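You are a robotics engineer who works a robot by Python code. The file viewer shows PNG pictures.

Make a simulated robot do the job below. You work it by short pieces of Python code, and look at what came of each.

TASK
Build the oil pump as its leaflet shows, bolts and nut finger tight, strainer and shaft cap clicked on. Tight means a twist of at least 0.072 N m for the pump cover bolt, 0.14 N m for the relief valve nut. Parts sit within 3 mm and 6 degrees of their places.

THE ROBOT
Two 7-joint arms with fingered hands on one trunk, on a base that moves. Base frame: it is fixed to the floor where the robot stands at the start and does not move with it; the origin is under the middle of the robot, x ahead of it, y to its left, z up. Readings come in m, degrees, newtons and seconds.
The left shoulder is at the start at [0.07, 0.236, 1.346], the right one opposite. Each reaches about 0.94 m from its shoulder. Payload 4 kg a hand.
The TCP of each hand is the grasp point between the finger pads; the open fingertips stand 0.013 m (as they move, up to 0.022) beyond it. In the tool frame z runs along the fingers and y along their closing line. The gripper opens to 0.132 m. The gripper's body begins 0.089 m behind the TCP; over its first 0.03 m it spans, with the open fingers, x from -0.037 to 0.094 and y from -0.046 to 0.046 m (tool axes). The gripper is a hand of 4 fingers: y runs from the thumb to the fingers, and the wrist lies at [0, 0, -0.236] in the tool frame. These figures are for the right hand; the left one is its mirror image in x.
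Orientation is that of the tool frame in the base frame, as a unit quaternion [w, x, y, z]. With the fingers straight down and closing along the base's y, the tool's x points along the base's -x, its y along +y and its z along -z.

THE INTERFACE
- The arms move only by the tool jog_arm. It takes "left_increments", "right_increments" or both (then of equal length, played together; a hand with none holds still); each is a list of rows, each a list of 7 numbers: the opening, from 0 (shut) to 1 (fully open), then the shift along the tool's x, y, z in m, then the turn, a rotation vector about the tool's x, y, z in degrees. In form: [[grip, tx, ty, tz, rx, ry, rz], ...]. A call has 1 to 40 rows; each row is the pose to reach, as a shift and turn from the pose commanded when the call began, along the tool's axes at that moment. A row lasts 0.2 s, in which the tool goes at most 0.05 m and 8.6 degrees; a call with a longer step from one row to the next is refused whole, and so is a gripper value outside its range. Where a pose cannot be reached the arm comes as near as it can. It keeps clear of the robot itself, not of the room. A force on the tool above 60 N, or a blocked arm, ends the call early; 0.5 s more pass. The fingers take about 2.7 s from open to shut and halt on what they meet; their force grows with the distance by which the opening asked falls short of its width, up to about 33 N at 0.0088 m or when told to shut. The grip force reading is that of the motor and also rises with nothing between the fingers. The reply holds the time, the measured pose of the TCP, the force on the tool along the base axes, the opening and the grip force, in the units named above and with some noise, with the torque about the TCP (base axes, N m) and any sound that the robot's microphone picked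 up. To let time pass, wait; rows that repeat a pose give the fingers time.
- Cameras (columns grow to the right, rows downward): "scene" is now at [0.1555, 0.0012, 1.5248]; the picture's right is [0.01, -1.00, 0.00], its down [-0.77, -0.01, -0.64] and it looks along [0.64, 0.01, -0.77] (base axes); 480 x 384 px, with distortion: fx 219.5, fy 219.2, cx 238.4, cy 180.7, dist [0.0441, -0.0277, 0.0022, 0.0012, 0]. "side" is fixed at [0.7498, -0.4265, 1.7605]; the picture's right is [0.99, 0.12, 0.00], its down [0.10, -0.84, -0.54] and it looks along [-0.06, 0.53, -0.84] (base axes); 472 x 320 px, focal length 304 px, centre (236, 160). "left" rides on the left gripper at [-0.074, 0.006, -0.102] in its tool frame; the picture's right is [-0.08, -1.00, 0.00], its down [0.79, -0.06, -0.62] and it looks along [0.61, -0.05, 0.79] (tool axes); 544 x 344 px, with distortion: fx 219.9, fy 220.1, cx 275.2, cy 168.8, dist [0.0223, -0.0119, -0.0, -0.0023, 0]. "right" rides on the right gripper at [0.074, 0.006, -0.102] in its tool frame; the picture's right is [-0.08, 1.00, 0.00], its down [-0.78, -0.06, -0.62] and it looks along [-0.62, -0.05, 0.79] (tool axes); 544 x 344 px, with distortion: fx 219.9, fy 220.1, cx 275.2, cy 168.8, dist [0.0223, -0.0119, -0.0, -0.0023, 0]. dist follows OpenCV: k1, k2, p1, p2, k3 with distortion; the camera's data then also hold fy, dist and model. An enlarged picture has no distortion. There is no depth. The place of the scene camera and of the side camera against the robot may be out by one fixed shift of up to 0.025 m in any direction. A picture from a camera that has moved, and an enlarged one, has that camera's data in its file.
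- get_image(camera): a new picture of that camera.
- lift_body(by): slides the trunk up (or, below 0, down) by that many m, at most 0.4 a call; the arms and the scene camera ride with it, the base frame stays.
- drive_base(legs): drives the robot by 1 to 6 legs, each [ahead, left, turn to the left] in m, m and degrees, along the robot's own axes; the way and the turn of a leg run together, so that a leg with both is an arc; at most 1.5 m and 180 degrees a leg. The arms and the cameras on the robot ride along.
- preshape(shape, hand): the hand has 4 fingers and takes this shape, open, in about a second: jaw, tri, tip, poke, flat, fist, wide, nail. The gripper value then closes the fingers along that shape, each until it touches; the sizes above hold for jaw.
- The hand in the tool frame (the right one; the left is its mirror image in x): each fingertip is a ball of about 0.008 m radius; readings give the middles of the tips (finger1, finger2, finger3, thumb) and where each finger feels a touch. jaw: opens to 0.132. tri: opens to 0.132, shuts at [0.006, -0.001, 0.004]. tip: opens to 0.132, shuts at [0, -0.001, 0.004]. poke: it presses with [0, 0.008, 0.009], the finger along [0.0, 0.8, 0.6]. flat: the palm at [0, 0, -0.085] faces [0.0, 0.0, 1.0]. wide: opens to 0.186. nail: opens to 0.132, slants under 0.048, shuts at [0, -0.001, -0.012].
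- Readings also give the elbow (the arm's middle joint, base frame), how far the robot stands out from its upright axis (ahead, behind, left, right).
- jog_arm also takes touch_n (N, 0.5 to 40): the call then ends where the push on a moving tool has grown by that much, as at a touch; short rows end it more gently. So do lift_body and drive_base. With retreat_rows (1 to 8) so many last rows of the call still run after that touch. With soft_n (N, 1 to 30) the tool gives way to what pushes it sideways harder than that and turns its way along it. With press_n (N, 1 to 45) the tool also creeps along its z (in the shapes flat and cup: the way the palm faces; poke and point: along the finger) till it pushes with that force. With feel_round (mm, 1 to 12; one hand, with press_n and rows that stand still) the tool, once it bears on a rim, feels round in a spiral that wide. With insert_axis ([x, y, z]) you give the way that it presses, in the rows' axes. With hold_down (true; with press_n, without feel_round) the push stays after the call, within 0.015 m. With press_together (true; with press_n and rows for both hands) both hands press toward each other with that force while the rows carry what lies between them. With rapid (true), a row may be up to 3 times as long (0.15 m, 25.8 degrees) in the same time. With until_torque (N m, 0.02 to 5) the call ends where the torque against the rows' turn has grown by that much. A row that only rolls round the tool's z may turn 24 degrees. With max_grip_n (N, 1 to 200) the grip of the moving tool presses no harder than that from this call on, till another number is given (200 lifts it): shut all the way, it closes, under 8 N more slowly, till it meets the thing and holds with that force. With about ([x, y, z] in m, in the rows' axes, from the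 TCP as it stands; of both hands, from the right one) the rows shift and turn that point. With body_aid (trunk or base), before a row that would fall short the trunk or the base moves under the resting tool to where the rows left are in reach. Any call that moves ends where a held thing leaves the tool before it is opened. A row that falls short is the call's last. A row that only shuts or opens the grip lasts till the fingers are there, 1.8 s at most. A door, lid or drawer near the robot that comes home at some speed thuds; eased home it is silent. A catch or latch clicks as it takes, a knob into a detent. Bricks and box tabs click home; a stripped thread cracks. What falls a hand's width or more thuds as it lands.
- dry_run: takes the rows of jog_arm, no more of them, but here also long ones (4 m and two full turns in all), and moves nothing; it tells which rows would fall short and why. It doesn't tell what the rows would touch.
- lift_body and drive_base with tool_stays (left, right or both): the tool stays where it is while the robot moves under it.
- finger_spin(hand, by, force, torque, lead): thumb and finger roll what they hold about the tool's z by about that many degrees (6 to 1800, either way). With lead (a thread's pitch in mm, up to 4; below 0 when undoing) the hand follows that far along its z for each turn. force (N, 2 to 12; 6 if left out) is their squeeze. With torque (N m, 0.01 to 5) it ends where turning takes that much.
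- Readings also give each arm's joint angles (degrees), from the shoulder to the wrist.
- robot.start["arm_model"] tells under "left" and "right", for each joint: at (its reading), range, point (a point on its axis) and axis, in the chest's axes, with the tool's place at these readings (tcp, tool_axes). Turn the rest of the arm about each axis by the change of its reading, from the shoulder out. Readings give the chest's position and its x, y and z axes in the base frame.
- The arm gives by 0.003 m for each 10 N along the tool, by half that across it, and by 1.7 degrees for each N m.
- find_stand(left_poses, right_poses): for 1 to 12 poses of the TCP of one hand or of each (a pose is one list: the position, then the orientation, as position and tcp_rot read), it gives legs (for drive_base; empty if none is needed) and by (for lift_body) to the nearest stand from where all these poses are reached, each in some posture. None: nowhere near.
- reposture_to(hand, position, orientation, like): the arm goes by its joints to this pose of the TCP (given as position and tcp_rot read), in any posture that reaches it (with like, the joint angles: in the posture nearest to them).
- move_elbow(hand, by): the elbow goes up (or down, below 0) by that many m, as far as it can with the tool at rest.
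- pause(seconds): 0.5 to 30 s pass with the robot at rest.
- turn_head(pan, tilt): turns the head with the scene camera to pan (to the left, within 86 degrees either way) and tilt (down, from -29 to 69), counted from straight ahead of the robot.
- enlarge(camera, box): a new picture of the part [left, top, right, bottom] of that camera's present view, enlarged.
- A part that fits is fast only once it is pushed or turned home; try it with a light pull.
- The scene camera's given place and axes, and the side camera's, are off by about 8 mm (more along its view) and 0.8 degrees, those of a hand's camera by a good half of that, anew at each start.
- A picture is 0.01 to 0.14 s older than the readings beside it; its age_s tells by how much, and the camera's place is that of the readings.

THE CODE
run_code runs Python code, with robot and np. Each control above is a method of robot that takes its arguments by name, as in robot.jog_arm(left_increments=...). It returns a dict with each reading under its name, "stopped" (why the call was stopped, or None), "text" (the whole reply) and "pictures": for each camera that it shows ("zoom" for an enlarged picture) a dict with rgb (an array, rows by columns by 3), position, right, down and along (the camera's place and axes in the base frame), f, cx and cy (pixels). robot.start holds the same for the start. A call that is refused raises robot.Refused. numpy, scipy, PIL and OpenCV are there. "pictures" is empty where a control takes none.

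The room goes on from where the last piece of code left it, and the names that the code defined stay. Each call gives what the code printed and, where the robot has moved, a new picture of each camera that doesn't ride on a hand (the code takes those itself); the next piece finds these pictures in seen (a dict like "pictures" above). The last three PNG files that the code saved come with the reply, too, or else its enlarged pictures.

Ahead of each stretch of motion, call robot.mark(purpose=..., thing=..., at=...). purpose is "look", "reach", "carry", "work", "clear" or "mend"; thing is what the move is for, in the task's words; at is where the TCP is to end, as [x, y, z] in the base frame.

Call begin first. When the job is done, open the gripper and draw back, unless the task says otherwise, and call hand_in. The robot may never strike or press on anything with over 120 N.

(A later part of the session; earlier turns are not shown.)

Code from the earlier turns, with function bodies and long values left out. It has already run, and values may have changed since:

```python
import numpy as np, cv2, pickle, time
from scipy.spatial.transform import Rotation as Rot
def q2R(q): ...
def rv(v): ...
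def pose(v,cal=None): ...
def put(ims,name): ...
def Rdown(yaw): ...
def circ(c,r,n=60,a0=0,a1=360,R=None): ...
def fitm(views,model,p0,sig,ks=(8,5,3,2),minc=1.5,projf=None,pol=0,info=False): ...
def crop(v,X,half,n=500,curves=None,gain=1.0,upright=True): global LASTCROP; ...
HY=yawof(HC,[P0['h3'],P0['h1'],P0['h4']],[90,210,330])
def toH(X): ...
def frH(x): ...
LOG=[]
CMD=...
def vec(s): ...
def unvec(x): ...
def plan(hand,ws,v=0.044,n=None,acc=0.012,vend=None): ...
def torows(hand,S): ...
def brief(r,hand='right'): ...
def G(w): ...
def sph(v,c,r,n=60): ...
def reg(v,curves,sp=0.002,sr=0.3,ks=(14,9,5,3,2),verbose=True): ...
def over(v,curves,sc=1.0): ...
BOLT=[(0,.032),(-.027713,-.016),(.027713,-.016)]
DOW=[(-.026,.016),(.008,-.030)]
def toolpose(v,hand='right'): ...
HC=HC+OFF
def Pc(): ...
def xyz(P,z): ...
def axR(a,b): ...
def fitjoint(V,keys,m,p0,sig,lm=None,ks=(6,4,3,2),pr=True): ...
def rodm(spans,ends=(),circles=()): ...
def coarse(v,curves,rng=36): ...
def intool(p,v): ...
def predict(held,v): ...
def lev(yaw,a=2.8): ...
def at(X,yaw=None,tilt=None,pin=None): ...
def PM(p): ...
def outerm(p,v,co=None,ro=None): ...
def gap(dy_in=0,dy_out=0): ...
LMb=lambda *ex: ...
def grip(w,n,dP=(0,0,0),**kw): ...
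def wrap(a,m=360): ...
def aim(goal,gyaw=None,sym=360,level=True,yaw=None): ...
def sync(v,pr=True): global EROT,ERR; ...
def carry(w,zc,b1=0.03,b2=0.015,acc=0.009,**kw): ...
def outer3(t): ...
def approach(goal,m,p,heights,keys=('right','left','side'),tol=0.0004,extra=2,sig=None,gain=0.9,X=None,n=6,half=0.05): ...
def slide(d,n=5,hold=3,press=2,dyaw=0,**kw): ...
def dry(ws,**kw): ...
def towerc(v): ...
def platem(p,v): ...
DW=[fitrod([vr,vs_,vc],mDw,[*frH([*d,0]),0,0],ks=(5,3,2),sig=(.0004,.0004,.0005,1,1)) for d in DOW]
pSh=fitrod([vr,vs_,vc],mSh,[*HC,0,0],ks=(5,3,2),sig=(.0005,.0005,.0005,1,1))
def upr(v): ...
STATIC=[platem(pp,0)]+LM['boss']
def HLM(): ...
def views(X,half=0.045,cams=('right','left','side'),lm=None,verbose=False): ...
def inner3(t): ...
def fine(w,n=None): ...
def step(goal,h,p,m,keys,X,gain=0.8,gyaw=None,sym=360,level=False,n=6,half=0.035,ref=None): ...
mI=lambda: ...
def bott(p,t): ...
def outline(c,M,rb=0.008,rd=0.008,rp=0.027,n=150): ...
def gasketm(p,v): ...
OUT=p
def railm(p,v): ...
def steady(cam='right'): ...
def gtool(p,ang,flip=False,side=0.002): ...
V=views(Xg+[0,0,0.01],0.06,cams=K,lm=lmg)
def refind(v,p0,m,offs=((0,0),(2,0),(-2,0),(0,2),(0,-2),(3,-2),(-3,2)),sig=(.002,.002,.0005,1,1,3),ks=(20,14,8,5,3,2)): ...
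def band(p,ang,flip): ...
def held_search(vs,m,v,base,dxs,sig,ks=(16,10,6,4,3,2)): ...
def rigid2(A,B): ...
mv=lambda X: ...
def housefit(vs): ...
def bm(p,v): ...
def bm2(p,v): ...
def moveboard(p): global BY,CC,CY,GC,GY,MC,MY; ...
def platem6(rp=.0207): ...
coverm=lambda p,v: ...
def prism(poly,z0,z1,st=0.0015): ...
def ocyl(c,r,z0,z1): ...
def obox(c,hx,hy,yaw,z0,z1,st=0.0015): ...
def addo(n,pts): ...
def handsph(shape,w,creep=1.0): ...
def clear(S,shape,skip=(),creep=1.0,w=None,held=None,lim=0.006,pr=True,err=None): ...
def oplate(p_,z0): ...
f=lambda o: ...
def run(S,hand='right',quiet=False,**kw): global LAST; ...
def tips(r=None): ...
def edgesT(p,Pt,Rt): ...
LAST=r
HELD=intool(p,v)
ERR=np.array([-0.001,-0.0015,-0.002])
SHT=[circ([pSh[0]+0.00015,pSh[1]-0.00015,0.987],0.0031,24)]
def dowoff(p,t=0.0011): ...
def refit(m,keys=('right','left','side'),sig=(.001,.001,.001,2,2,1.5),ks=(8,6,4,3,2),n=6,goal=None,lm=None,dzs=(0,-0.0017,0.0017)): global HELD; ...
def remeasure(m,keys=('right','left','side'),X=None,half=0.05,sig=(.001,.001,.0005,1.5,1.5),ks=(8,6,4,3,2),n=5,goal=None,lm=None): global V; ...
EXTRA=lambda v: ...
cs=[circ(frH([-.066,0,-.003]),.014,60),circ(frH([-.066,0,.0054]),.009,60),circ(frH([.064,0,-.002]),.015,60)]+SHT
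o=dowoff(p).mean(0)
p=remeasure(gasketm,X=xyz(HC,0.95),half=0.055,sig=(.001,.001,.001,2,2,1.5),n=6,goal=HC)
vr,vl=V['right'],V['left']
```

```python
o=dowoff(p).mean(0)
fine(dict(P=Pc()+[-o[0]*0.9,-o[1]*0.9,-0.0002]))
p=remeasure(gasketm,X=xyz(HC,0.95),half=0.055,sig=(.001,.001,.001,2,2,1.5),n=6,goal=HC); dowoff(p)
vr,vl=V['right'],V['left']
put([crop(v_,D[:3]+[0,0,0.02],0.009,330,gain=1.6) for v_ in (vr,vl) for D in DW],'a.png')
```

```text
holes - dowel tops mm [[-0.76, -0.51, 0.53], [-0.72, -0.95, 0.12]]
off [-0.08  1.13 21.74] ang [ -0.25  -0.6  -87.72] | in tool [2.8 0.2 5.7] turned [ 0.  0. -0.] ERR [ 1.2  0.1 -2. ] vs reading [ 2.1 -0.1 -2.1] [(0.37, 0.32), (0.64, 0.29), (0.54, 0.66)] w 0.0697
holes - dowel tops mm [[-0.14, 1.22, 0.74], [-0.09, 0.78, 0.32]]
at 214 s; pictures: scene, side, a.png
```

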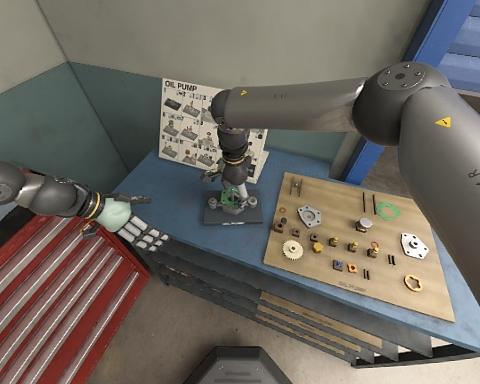

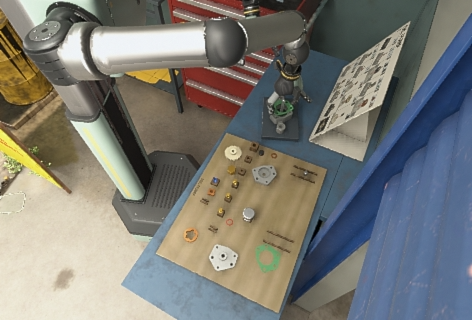

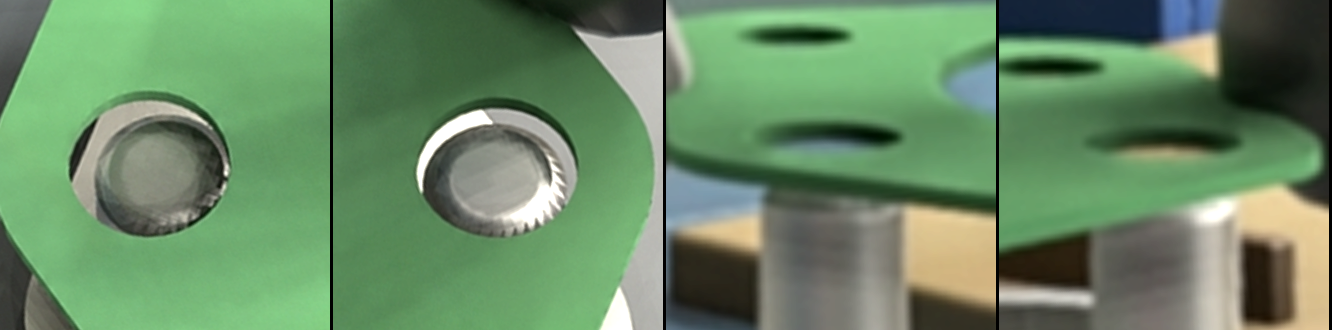

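```python
fine(dict(P=Pc()+[0.0001,-0.0005,-0.0013]))
p=remeasure(gasketm,X=xyz(HC,0.95),half=0.055,sig=(.001,.001,.001,2,2,1.5),n=6,goal=HC); dowoff(p); brief(LAST)
vr,vl=V['right'],V['left']
put([crop(v_,D[:3]+[0,0,0.02],0.009,330,gain=1.6) for v_ in (vr,vl) for D in DW],'a.png')
```

```text
off [ 0.68 -0.44 18.16] ang [  1.9    0.83 -87.5 ] | in tool [2.8 0.1 5.9] turned [-0.3  2.7 -0.2] ERR [ 1.9 -0.9 -4. ] vs reading [ 1.3 -0.3 -1.9] [(0.29, 0.48), (0.44, 0.4), (0.35, 0.71)] w 0.0697
holes - dowel tops mm [[0.49, -0.25, -2.21], [0.67, -0.87, -2.87]]
t214.4 right pos [0.8336 0.3047 0.9509] d [ 0.6 -0.6 -2.1] yaw -55.8 tilt [1.3 1.8] F [0.1, -0.3, 0.0] T [0.01, 0.02, -0.04] w 0.0697 gf 2.6 q [  98   -1 -118   67  -66   20  125]  
   | right_touch: [-, [0.0002, 0.0366, 0.0061], -, [0.0017, -0.037, 0.0063]]
   | right joints allow a turn about the tool's z of: [60.0, -320.0]
at 214 s; pictures: scene, side, a.png
```

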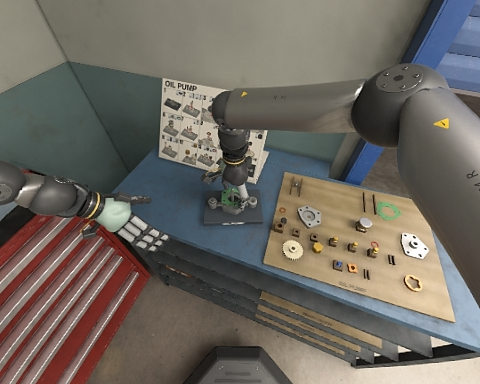

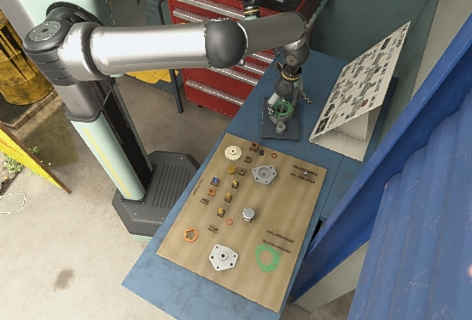

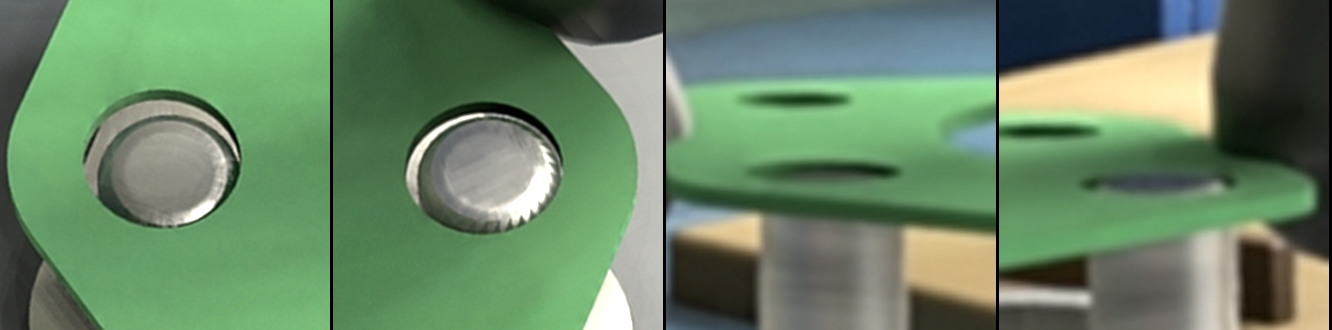

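```python
H1=HELD; out=[]
for a in (0,3,6,9):
    HELD=(H1[0],rv([0,np.radians(a),0])@H1[1]); p=refit(gasketm,sig=(.001,.001,.001,3,3,1.5),ks=(12,8,6,4,3,2),dzs=(0,)); out.append((p,HELD))
dowoff(p)
put([over(vr,[gasketm(p,vr)],0.5),over(vl,[gasketm(p,vl)],1.3)],'a.png')
```

```text
off [ 0.53 -0.14 18.2 ] ang [  1.85   0.86 -87.46] | in tool [2.9 0.1 5.6] turned [-0.   0.3  0. ] ERR [ 1.8 -0.6 -4.2] vs reading [ 1.1 -0.  -2.1] [(0.31, 0.38), (0.43, 0.35), (0.42, 0.56)] w 0.0697
off [ 0.5  -0.04 18.22] ang [  1.74   0.9  -87.59] | in tool [2.9 0.1 5.5] turned [-0.  -2.5  0.1] ERR [ 1.7 -0.5 -4.3] vs reading [ 1.1  0.1 -2.2] [(0.36, 0.34), (0.46, 0.36), (0.39, 0.52)] w 0.0697
off [ 0.55 -0.05 18.62] ang [  2.29   1.38 -87.69] | in tool [3.  0.2 5.3] turned [ 0.1 -4.8  0.2] ERR [ 1.8 -0.7 -4.1] vs reading [ 1.1 -0.1 -2. ] [(0.35, 0.39), (0.4, 0.55), (0.41, 0.56)] w 0.0697
off [ 0.45  0.25 18.65] ang [  2.9    1.49 -87.87] | in tool [3.  0.2 5.7] turned [ 0.  -7.3  0.2] ERR [ 1.7 -0.4 -3.7] vs reading [ 1.1  0.2 -1.6] [(0.28, 0.39), (0.55, 0.27), (0.48, 0.5)] w 0.0697
holes - dowel tops mm [[0.43, 0.34, -1.43], [0.38, 0.02, -2.18]]
at 214 s; pictures: a.png
```

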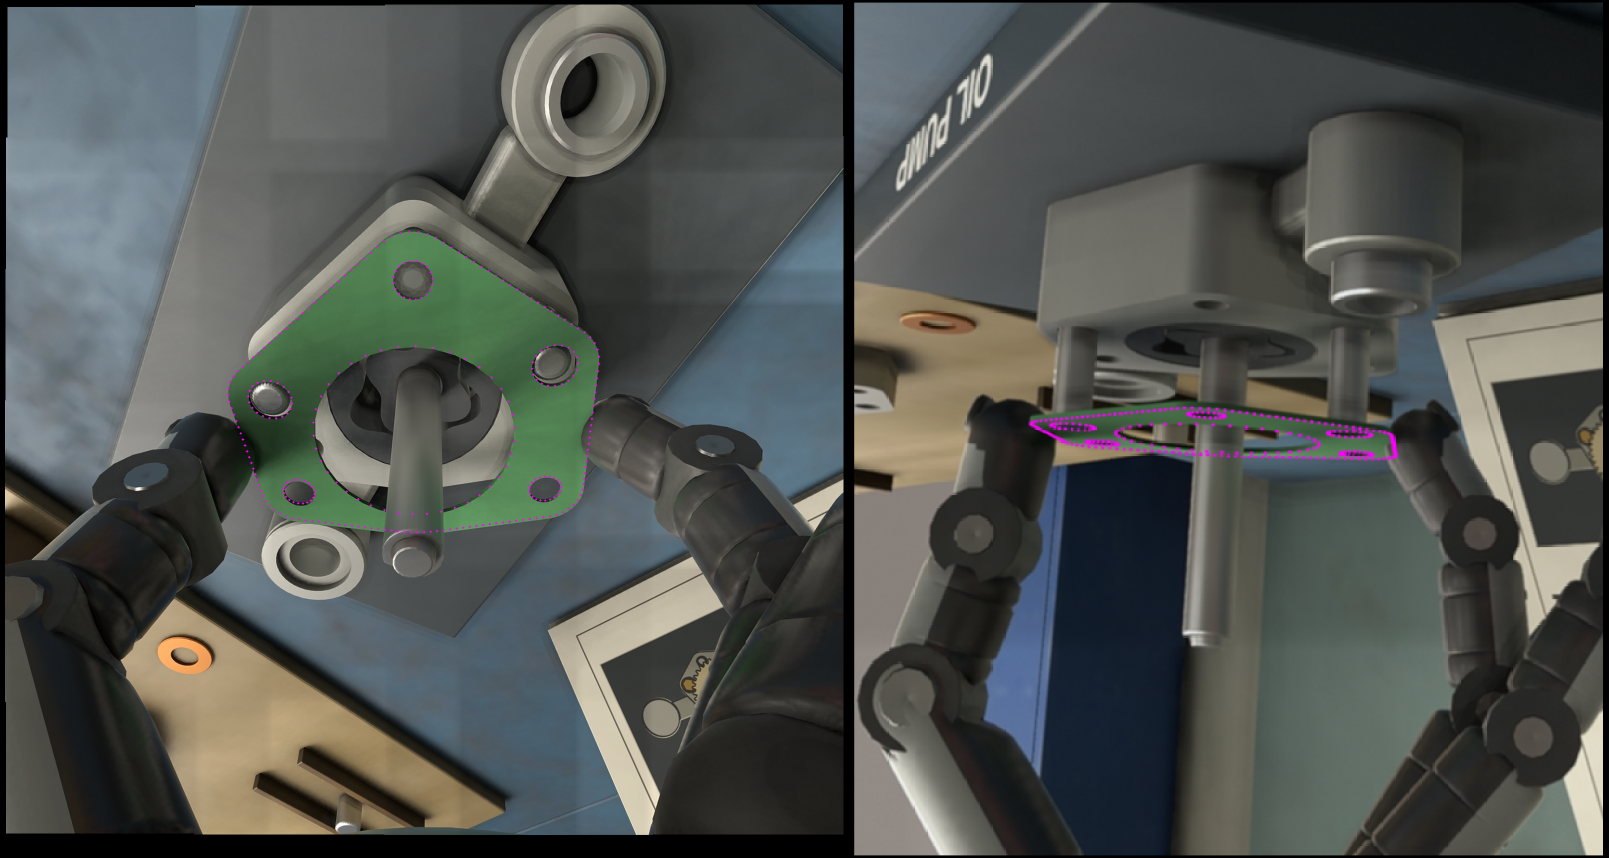

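```python
HELD=out[2][1]
fine(dict(P=Pc()+[-0.0003,0.0,-0.008]),n=6)
def tiltsearch(m,angs=(0,3,6,10,-3),keys=('right','left','side'),sig=(.001,.001,.001,3,3,1.5),goal=None):
    global HELD
    import io,contextlib,re
    H1=HELD; a0=V['right']['adj'].copy(); best=None
    for a in angs:
        HELD=(H1[0],rv([0,np.radians(a),0])@H1[1]); V['right']['adj']=a0.copy()
        with contextlib.redirect_stdout(io.StringIO()) as f: p=refit(m,keys,sig=sig,ks=(12,8,6,4,3,2),dzs=(0,-0.0015),goal=goal)
        t=f.getvalue(); q=eval(t[t.index('[('):t.index(')]')+2]); sc=sum(x[0] for x in q[:2])
        if best is None or sc>best[0]: best=(sc,p,HELD,V['right']['adj'].copy(),t)
    _,p,HELD,V['right']['adj'],t=best; sync(V['right'],False); print(t.strip()); return p
def lookH(X,half=0.055,keys=('right','left','side')):
    global V
    import io,contextlib
    with contextlib.redirect_stdout(io.StringIO()): steady(); V=views(X,half,cams=keys)
lookH(xyz(HC,0.94)); p=tiltsearch(gasketm); dowoff(p); brief(LAST)
vr,vl=V['right'],V['left']
put([over(vr,[gasketm(p,vr)],0.5),over(vl,[gasketm(p,vl)],1.3)],'a.png')
```

```text
t215.2 right pos [0.8336 0.3048 0.9511] d [0. 0. 0.] yaw -55.8 tilt [1.3 1.8] F [0.1, 0.1, 0.4] T [0.0, -0.02, -0.01] w 0.0693 gf 0.1 q [  98   -1 -118   67  -66   20  125] STOP: stopped in row 2 (right hand): the held thing left the tool; the commanded pose is now the measured one
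   | right joints allow a turn about the tool's z of: [60.0, -320.0]
   | stopped in row 2 (right hand): the held thing left the tool; the commanded pose is now the measured one
off [ 0.17 -0.71 18.38] ang [  6.17   2.26 -88.06] | in tool [ 2.1 -0.6  7.2] turned [-1.2 -3.1  0.3] ERR [ 1.   0.2 -0.6] vs reading [ 1.   0.2 -0.6] [(0.26, 0.44), (0.28, 0.34), (0.27, 0.73)] w 0.0693
holes - dowel tops mm [[0.26, -0.7, -0.39], [0.05, -0.77, -2.55]]
t215.2 right pos [0.8336 0.3048 0.9511] d [0. 0. 0.] yaw -55.8 tilt [1.3 1.8] F [0.1, 0.1, 0.4] T [0.0, -0.02, -0.01] w 0.0693 gf 0.1 q [  98   -1 -118   67  -66   20  125] STOP: stopped in row 2 (right hand): the held thing left the tool; the commanded pose is now the measured one
   | right joints allow a turn about the tool's z of: [60.0, -320.0]
   | stopped in row 2 (right hand): the held thing left the tool; the commanded pose is now the measured one
at 215 s; pictures: scene, side, a.png
```

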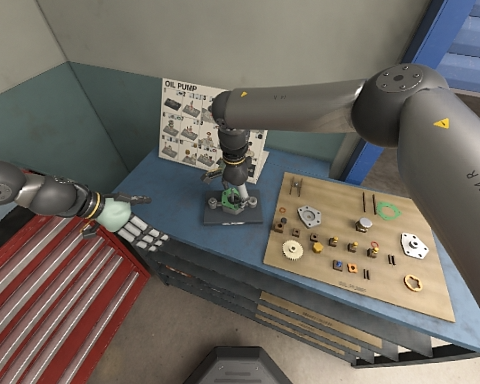

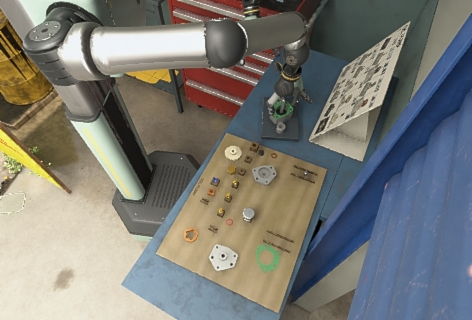

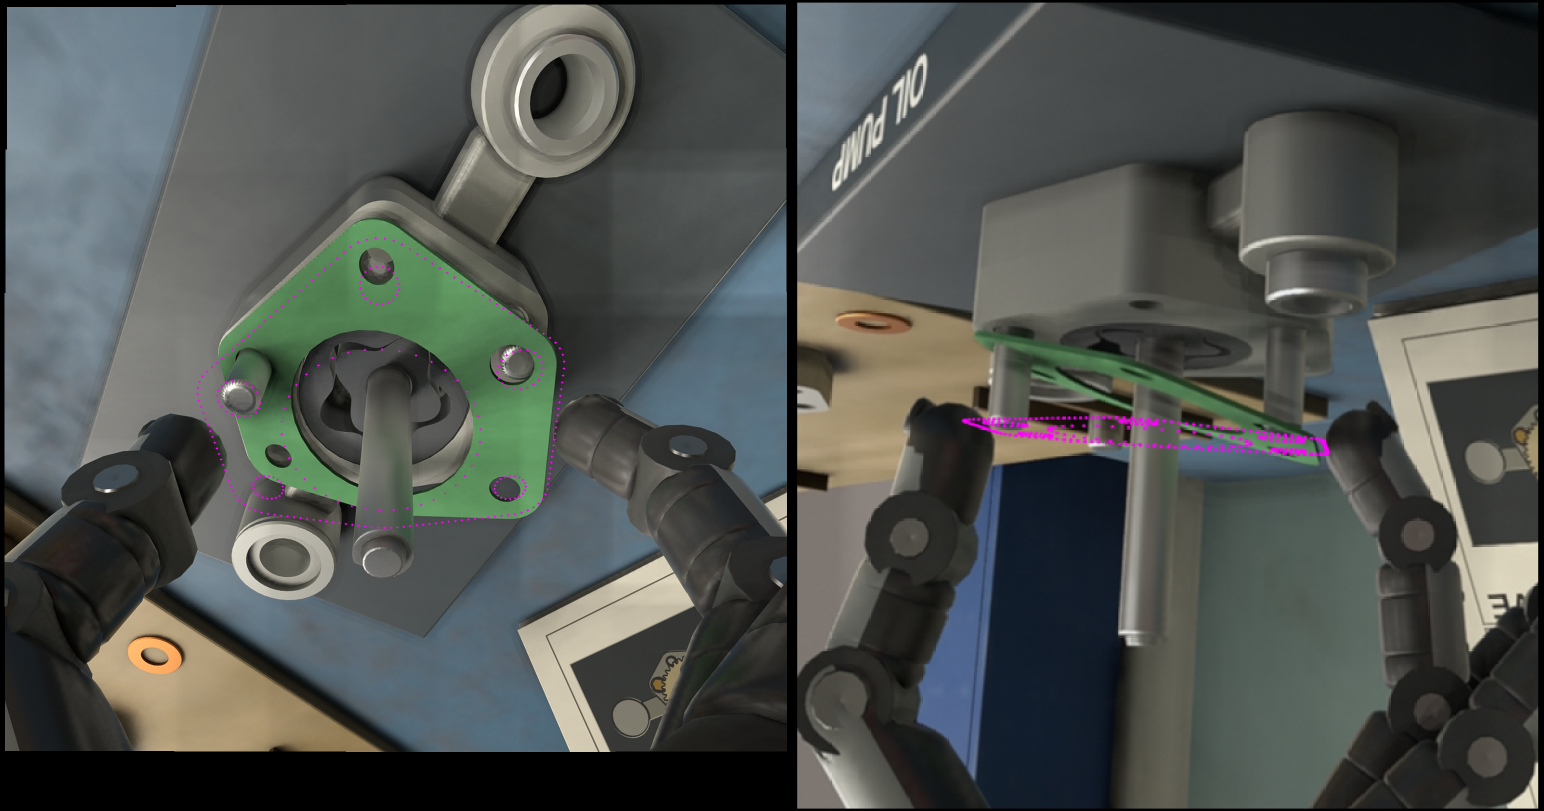

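```python
import io,contextlib
for v_ in (vr,):
    v_['adj']=np.zeros(6); coarse(v_,STATIC); reg(v_,STATIC+upr(v_)[1:3]+SHT,0.0015,0.15,(8,6,4,3,2))
sync(vr)
res=[]
d=(DW[0][:3]-DW[1][:3]); d/=np.linalg.norm(d); ax=np.cross(d,[0,0,1])
for t in (14,17,20):
  for u in (-4,0,4):
    R=rv(ax*np.radians(t))@rv(d*np.radians(u)); a=Rot.from_matrix(R).as_rotvec()
    p0=np.r_[0,0,0,np.degrees(a[:2]),HY]; p0[:3]=DW[0][:3]+[0,0,0.0205]-d*0.001-PM(p0)@[*DOW[0],0]
    p_,q=fitm([vr,vl],gasketm,p0,(.002,.002,.002,4,4,2),ks=(16,10,6,4,3,2)); res.append((q[0][0]+q[1][0],p_,q))
res.sort(key=lambda x:-x[0]); _,p,q=res[0]; print(p,q); dowoff(p)
O=outline(p[:3],PM(p),*OUT,n=72)[0]; print('lowest',toH(O[O[:,2].argmin()])*1000,'highest',toH(O[O[:,2].argmax()])*1000)
put([over(vr,[gasketm(p,vr)],0.5),over(vl,[gasketm(p,vl)],1.3)],'a.png')
put([crop(v_,X_,0.012,400,gain=1.7) for v_ in (vr,vl) for X_ in (DW[0][:3]+[0,0,0.02],DW[1][:3]+[0,0,0.005])],'b.png')
```

```text
reg right [ 0.65  0.82 -1.16] [-0.21 -0.13 -0.11] [(0.47, 0.44)] 323 sd [0.07 0.11 0.07] [0.04 0.03 0.03]
tool [0.8349 0.3044 0.9498] ERR [ 1.34 -0.39 -1.31] [-0.25 -0.21  0.01]
[  0.8322   0.3064   0.9362  10.6964 -11.9826 -88.0748] [(0.59, 0.37), (0.51, 0.38)]
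holes - dowel tops mm [[-0.82, -1.45, -1.81], [0.68, -0.14, -17.72]]
lowest [ 33.6266 -21.2285   0.5339] highest [-30.5717  20.0832  21.4734]
at 215 s; pictures: a.png, b.png
```

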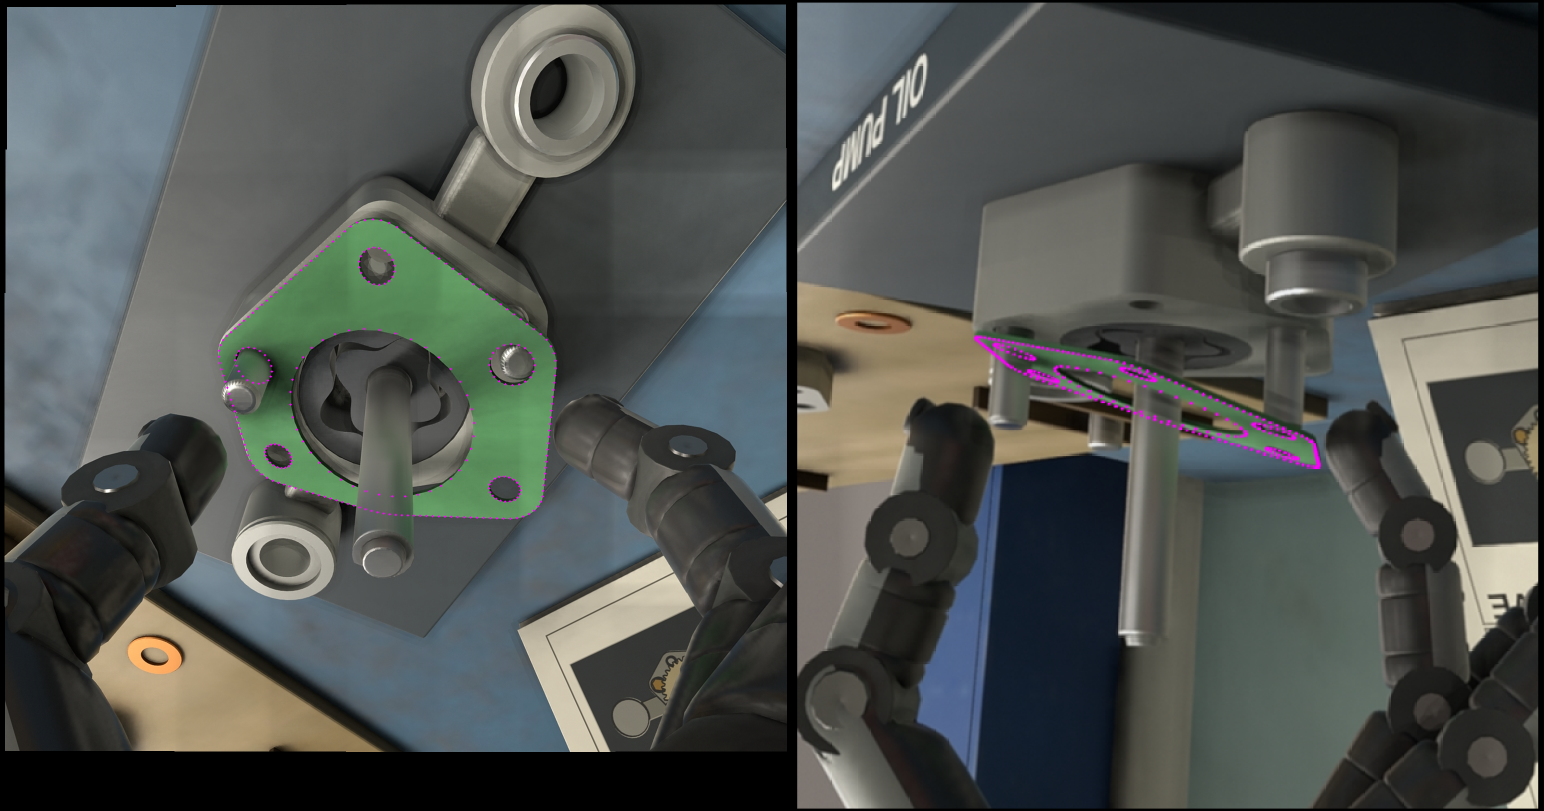

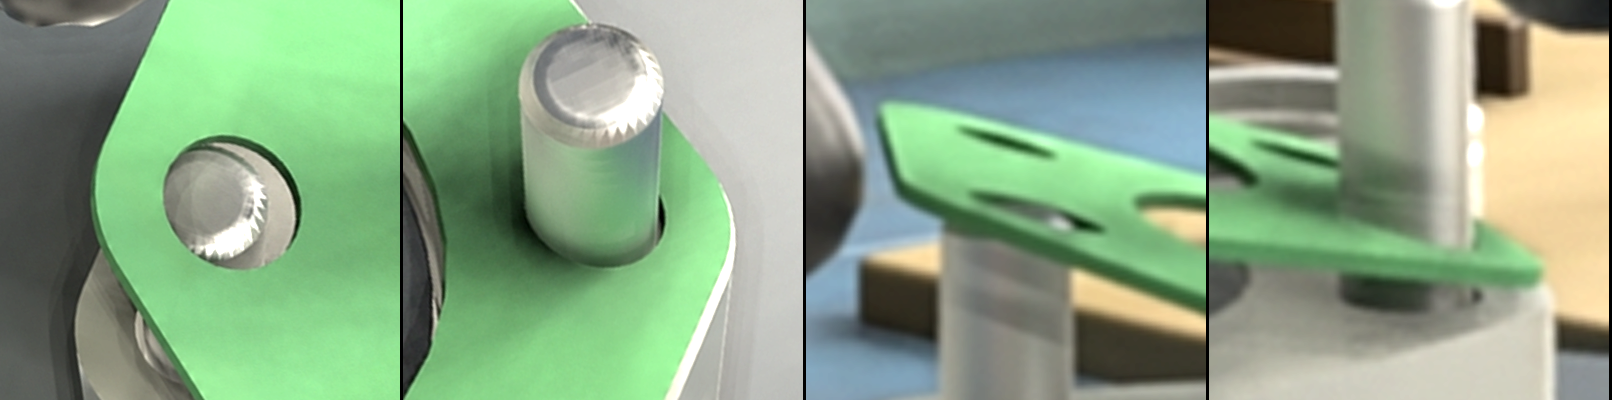

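```python
pT=p.copy()
ft=np.array(LAST['right_fingertips'])[1]; print(ft)
B=frH([-0.026+0.0132*np.cos(np.radians(-38)),0.016+0.0132*np.sin(np.radians(-38)),0]); n=PM(pT)[:,2]
zc=pT[2]+(0.008-(B[:2]-pT[:2])@n[:2])/n[2]; print('ball centre at contact',zc)
Pg=at(xyz(B,zc+0.004),CMD['right']['yaw'],[0,0,0],ft)
ws=[dict(P=Pc()+[0,0,0.014],b=0.006),dict(P=xyz(Pg,Pc()[2]+0.014),tilt=[0,0,0],b=0.005),dict(P=Pg)]
S=plan('right',ws,acc=0.003); addo('gT',gasketm(pT,None)[0]); clear(S,'tip',w=0.069,creep=0,lim=0.008)
print(CMD['right'])
robot.mark(purpose='mend',thing='gasket',at=[float(x) for x in Pg-[0,0,0.012]])
for s in S: s['g']=CMD['right']['g']
r=run(S); tips()
lookH(xyz(HC,0.94)); vr,vl=V['right'],V['left']
vr['adj']=np.zeros(6); coarse(vr,STATIC); reg(vr,STATIC+upr(vr)[1:3]+SHT,0.0015,0.15,(8,6,4,3,2)); sync(vr)
Pt,Rt=toolpose(vr); ft=np.array(r['right_fingertips'])[1]; c=Pt+Rt@ft; print('ball',toH(c)*1000,'wanted',toH(B)*1000)
put([over(vr,[gasketm(pT,vr),sph(vr,c,0.008)],0.5),over(vl,[sph(vl,c,0.008)],1.3)],'a.png')
```

```text
[-0.0004  0.0434  0.005 ]
ball centre at contact 0.9493711137897299
clearance: gT/finger 0.5 @1.0, shaft/finger 3.2 @8.0, dowels/finger 4.3 @8.0, dowels/thumb 4.5 @0.2 | rows 8
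{'P': array([0.8336, 0.3048, 0.9511]), 'yaw': -55.80754730927837, 'tilt': array([1.3222, 1.7626, 0.013 ]), 'g': 0.5227272727272727}
t217.0 right pos [0.803  0.3001 0.9608] d [0.7 0.6 1.1] yaw -55.8 tilt [ 0.  -0.2] F [0.4, -0.1, -0.2] T [0.02, 0.0, 0.01] w 0.0692 gf 0.1 q [ 100    3 -115   78  -68   14  132]  
   | right joints allow a turn about the tool's z of: [50.0, -320.0]
tips [[102.1, -11.7], [43.4, 5.0], [102.7, -12.4], [-43.8, 3.2]]
reg right [ 0.5   0.98 -2.22] [-0.21 -0.04 -0.07] [(0.48, 0.32)] 326 sd [0.09 0.11 0.06] [0.03 0.03 0.03]
tool [0.8048 0.3004 0.959 ] ERR [ 2.5   0.92 -0.66] [-0.22 -0.29 -0.03]
ball [-16.8199   9.117   29.0843] wanted [-15.5983   7.8733   0.    ]
at 217 s; pictures: scene, side, a.png
```

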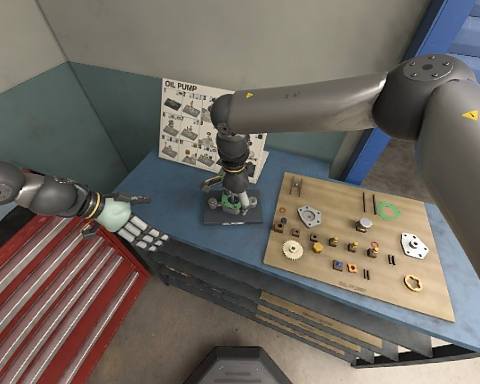

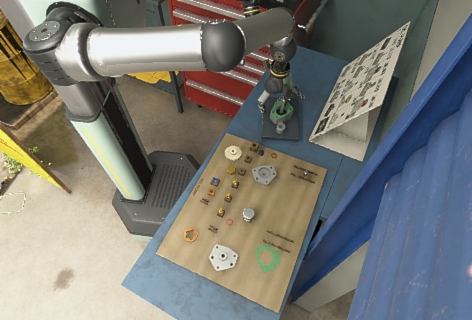

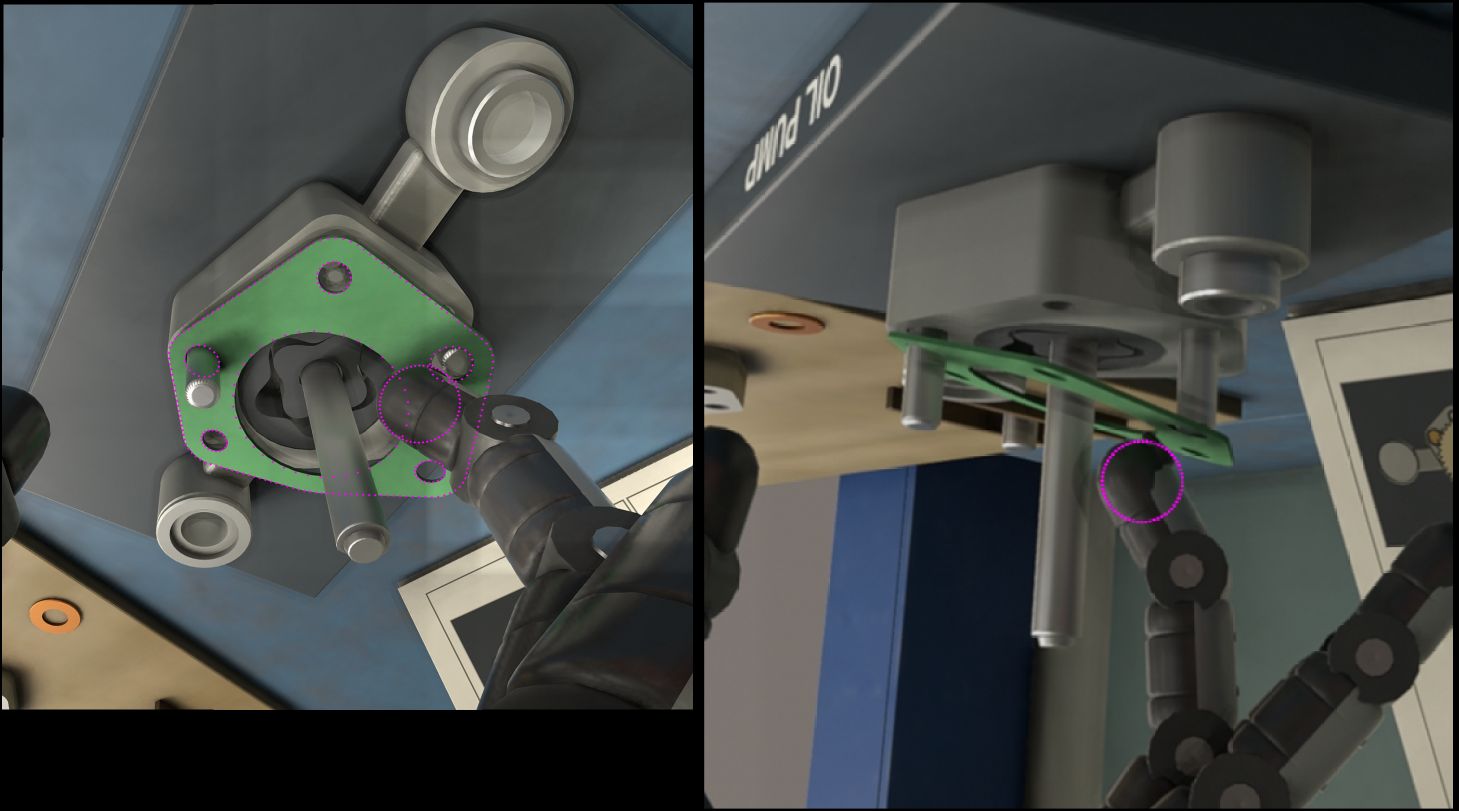

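```python
d=(B-c); d[2]=0
s=CMD['right']; P=s['P']; S=[dict(s,P=P+d*0.6-[0,0,0.001]),dict(s,P=P+d*0.9-[0,0,0.003])]+[dict(s,P=P+d*0.9-[0,0,z]) for z in np.arange(0.0045,0.0145,0.0014)]
r=run(S,touch_n=6); tips()
lookH(xyz(HC,0.94)); vr,vl=V['right'],V['left']
vr['adj']=np.zeros(6); coarse(vr,STATIC); reg(vr,STATIC+upr(vr)[1:3]+SHT,0.0015,0.15,(8,6,4,3,2)); sync(vr)
Pt,Rt=toolpose(vr); ft=np.array(r['right_fingertips'])[1]; c=Pt+Rt@ft; print('ball',toH(c)*1000,'wanted',toH(B)*1000)
put([over(vr,[sph(vr,c,0.008)],0.5),over(vl,[sph(vl,c,0.008)],1.3)],'a.png')
```

```text
t218.9 right pos [0.8018 0.2982 0.9562] d [ 0.6 -0.2 10.8] yaw -55.8 tilt [ 0.4 -0.7] F [-0.9, -0.4, 1.8] T [0.03, -0.06, -0.01] w 0.0681 gf 0.2 q [  99    4 -115   79  -67   13  132] STOP: stopped in row 7 (right hand): the force on the tool changed by as much as was asked; the commanded pose now lies on the row's line, as far along as the tool got
   | right_touch: [-, [0.004, 0.0429, 0.014], -, -]
   | right joints allow a turn about the tool's z of: [50.0, -320.0]
   | stopped in row 7 (right hand): the force on the tool changed by as much as was asked; the commanded pose now lies on the row's line, as far along as the tool got
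tips [[102.1, -11.7], [42.2, 4.8], [102.7, -12.4], [-43.8, 3.2]]
reg right [-0.34  1.62 -1.3 ] [-0.15 -0.02 -0.06] [(0.47, 0.22)] 328 sd [0.1  0.1  0.06] [0.03 0.03 0.04]
tool [0.8032 0.2988 0.9549] ERR [1.95 0.42 9.47] [ 0.12 -0.75 -0.03]
ball [-15.4795   5.9117  25.5288] wanted [-15.5983   7.8733   0.    ]
at 219 s; pictures: scene, side, a.png
```

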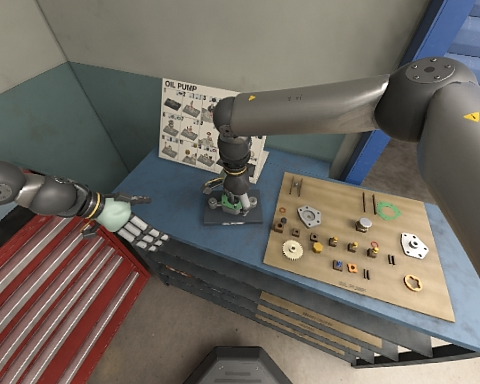

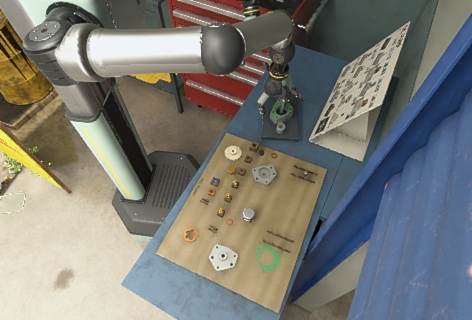

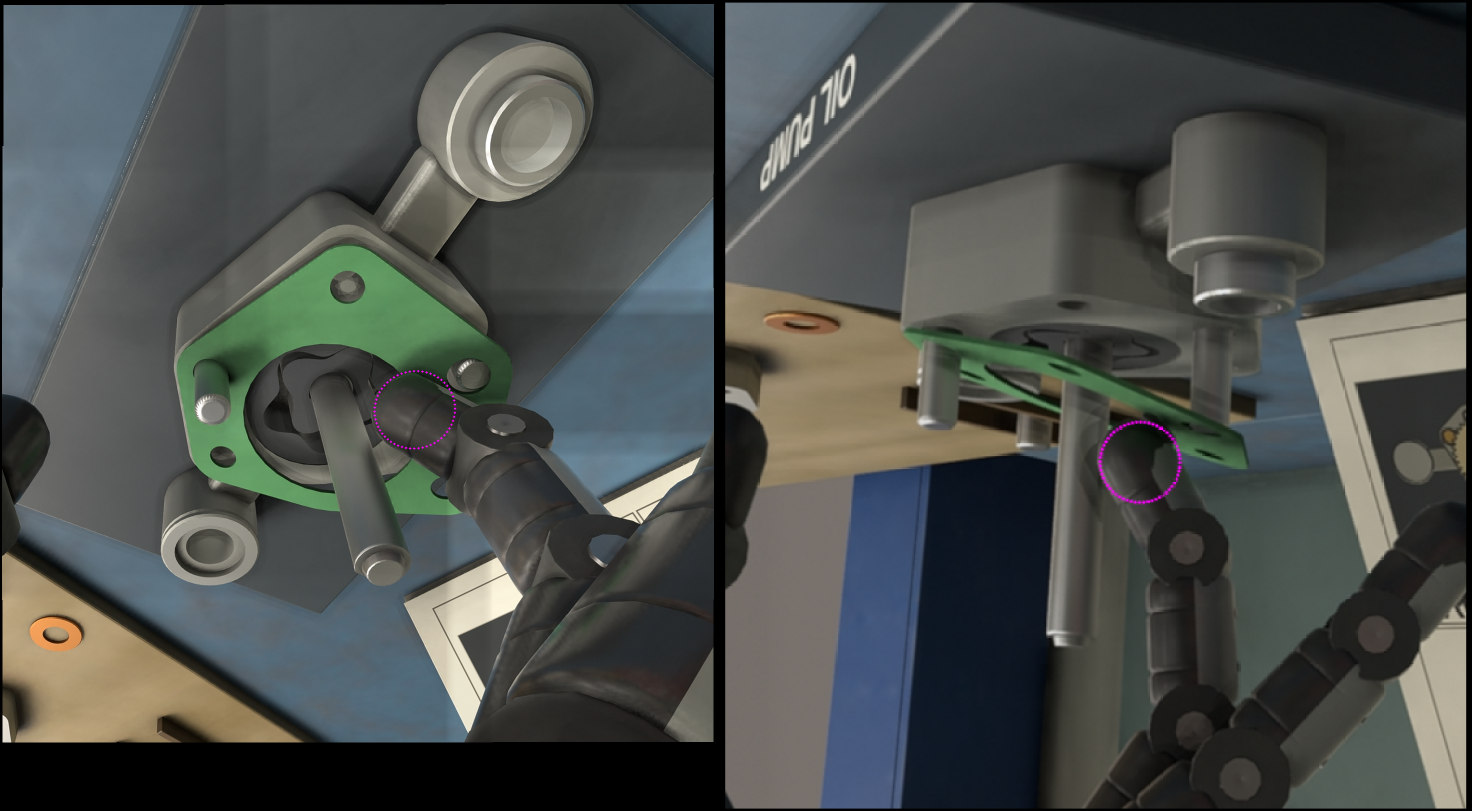

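```python
def run(S,hand='right',quiet=False,**kw):
    global LAST
    s0=dict(CMD[hand]); off=CMDOFF.get(hand,np.zeros(3))
    r=robot.jog_arm(**{hand+'_increments':torows(hand,S)},**kw); LAST=r
    CMD[hand]=dict(S[-1]); CMD[hand]['P']=np.array(S[-1]['P'],float); st=r['stopped'] or ''; Pm=np.array(r[hand+'_position'])
    if 'is now the measured' in st or ('commanded pose' in st and 'row\'s line' not in st):
        R=q2R(r[hand+'_tcp_rot']); y0=S[-1]['yaw']; yw=y0+wrap(np.degrees(np.arctan2(-R[1,0],-R[0,0]))-y0)
        CMD[hand].update(P=Pm,yaw=float(yw),tilt=np.degrees(Rot.from_matrix(R@Rdown(yw).T).as_rotvec()))
    elif 'row\'s line' in st:
        A=[vec(s0)]+[vec(s) for s in S]; c=np.vstack([np.linspace(a,b,21) for a,b in zip(A,A[1:])])
        g=CMD[hand]['g']; CMD[hand]=unvec(c[np.linalg.norm(c[:,:3]-Pm,axis=1).argmin()]); CMD[hand]['g']=g
    LOG.append((hand,dict(CMD[hand]),r))
    if not quiet or r['stopped']: brief(r,hand)
    return r
CMDOFF={}
CMD['right']['P'][2]=0.9560; sync(vr)
p_,q=fitm([vr,vl],gasketm,pT,(.002,.002,.002,3,3,2),ks=(10,6,4,3,2)); print(p_,q); pT=p_; dowoff(pT)
def crosspinch(p,ang,beta,up=0.0016,t=0.0011):
    """closing along ang (finger side), through the bulge and the corner; hand turned by beta about the closing line"""
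    M=PM(p); u=np.array([np.cos(np.radians(ang)),np.sin(np.radians(ang)),0])
    a=np.array([*BOLT[1],0]); b=np.array([.0022,0,0]); d=(a-b)/np.linalg.norm(a-b); ea=a+d*OUT[0]; eb=b-d*OUT[2]
    y=M@(d if d@u>0 else -d); z=rv(y*np.radians(beta))@-M[:,2]; R=np.array([np.cross(y,z),y,z]).T
    yaw=np.degrees(np.arctan2(-R[1,0],-R[0,0])); tilt=np.degrees(Rot.from_matrix(R@Rdown(yaw).T).as_rotvec())
    return yaw,tilt,p[:3]+M@((ea+eb)/2-[0,0,t/2]),np.linalg.norm(ea-eb),[toH(p[:3]+M@e)*1000 for e in (ea,eb)]
for beta in (-8,0,8): print(beta,crosspinch(pT,208,beta))
```

```text
tool [0.8032 0.2988 0.9549] ERR [ 1.95  0.42 -1.15] [ 0.12 -0.75 -0.03]
[  0.832    0.307    0.9366   9.7592 -13.4412 -87.7636] [(0.52, 0.36), (0.46, 0.45)]
holes - dowel tops mm [[-1.24, -0.67, -1.51], [0.71, 0.31, -17.95]]
-8 (np.float64(29.880449027947165), array([ 13.7185, -20.4008,   0.3763]), array([0.8283, 0.3116, 0.9359]), np.float64(0.069360571647832), [array([-34.8576, -20.6229,  12.3827]), array([26.1367, 12.3444, 10.4466])])
0 (np.float64(30.1356647670957), array([  9.7307, -13.4619,   0.2407]), array([0.8283, 0.3116, 0.9359]), np.float64(0.069360571647832), [array([-34.8576, -20.6229,  12.3827]), array([26.1367, 12.3444, 10.4466])])
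8 (np.float64(30.370452847945103), array([ 5.7064, -6.5445,  0.1204]), array([0.8283, 0.3116, 0.9359]), np.float64(0.069360571647832), [array([-34.8576, -20.6229,  12.3827]), array([26.1367, 12.3444, 10.4466])])
at 219 s; pictures: none, as the robot has not moved
```

```python
yw,tl,X,wd,_=crosspinch(pT,208,8); tl=tl+lev(yw,0.9)
PX=np.array([0,-0.0003,0.0025]); ERR=np.array([0.0012,0.0,-0.0012])
Pg=at(X,yw,tl,PX); addo('gT',np.vstack([gasketm(pT,None)[0],outline(pT[:3],PM(pT),0.005,0.005,0.024)[0]]))
ws=[dict(P=Pc()+[0.002,0.001,0.012],b=0.006),dict(P=xyz(Pg*0.8+Pc()*0.2,0.972),yaw=-35,g=G(0.078),b=0.01),dict(P=xyz(Pg,0.966),yaw=yw-8,tilt=tl*0.8,g=G(0.081),b=0.01),dict(P=Pg+[0,0,0.010],yaw=yw,tilt=tl)]
S=plan('right',ws,acc=0.006); clear(S,'tip',creep=0,lim=0.008)
print(clear([dict(S[-1],P=Pg)],'tip',creep=1,lim=0.012,pr=False))
print(robot.dry_run(right_increments=torows('right',S))['text'].split('\n')[0])
```

```text
clearance: gT/finger 0.9 @0.2, shaft/finger 2.1 @0.2, dowels/finger 3.8 @0.2, gT/thumb 5.9 @19.0 | rows 19
{('house', 'finger'): (np.float64(0.00942851554875662), 0), ('house', 'thumb'): (np.float64(0.006253478788954063), 0), ('boss', 'thumb'): (np.float64(0.008969529529386925), 0), ('gT', 'finger'): (np.float64(0.005525775092356456), 0), ('gT', 'thumb'): (np.float64(0.004724521667995207), 0)}
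every row is in reach
at 219 s; pictures: scene, side
```

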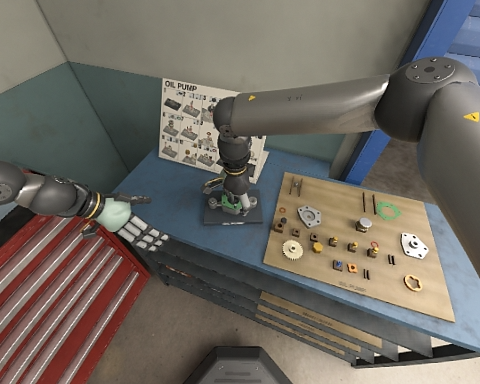

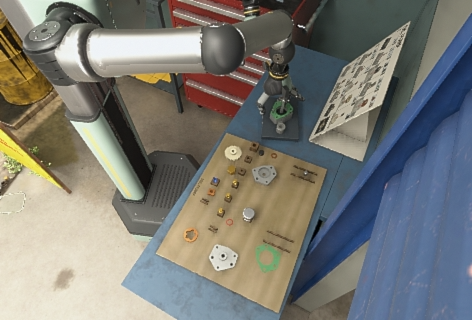

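```python
ws[-1]['P']=Pg+[0,0,0.003]
S=plan('right',ws,acc=0.006)
robot.mark(purpose='mend',thing='gasket',at=[float(x) for x in Pg])
r=run(S); tips()
def regH(extra=[]):
    vr=V['right']; vr['adj']=np.zeros(6); coarse(vr,STATIC); q=reg(vr,STATIC+upr(vr)[1:3]+SHT+extra,0.0015,0.15,(8,6,4,3,2),verbose=False); sync(vr); print(q); return vr,V['left']
lookH(xyz(HC,0.94)); vr,vl=regH([gasketm(pT,None)])
Pt,Rt=toolpose(vr); ft=np.array(r['right_fingertips']); print('pinch middle in tool',(X-Pt)@Rt*1000)
put([over(vr,[gasketm(pT,vr)]+STATIC+upr(vr),0.5),over(vl,[sph(vl,Pt+Rt@ft[1],0.008),sph(vl,Pt+Rt@ft[3],0.0095)],1.3)],'a.png')
```

```text
t223.0 right pos [0.826  0.311  0.9409] d [-0.7 -0.6 -1.7] yaw 30.3 tilt [ 6.4 -6.5] F [-0.7, -0.2, -0.3] T [-0.04, -0.02, 0.02] w 0.0797 gf 0.1 q [ 104    3 -128   84  -47   12   53]  
   | right joints allow a turn about the tool's z of: [140.0, -240.0]
tips [[102.1, -11.7], [48.1, 4.5], [102.7, -12.4], [-50.6, 3.8]]
tool [0.8274 0.3115 0.9395] ERR [ 0.65 -0.03 -3.13] [-0.16 -0.47  0.07]
[(0.33, 0.47)]
pinch middle in tool [-0.3003 -0.577   3.6277]
at 223 s; pictures: scene, side, a.png
```

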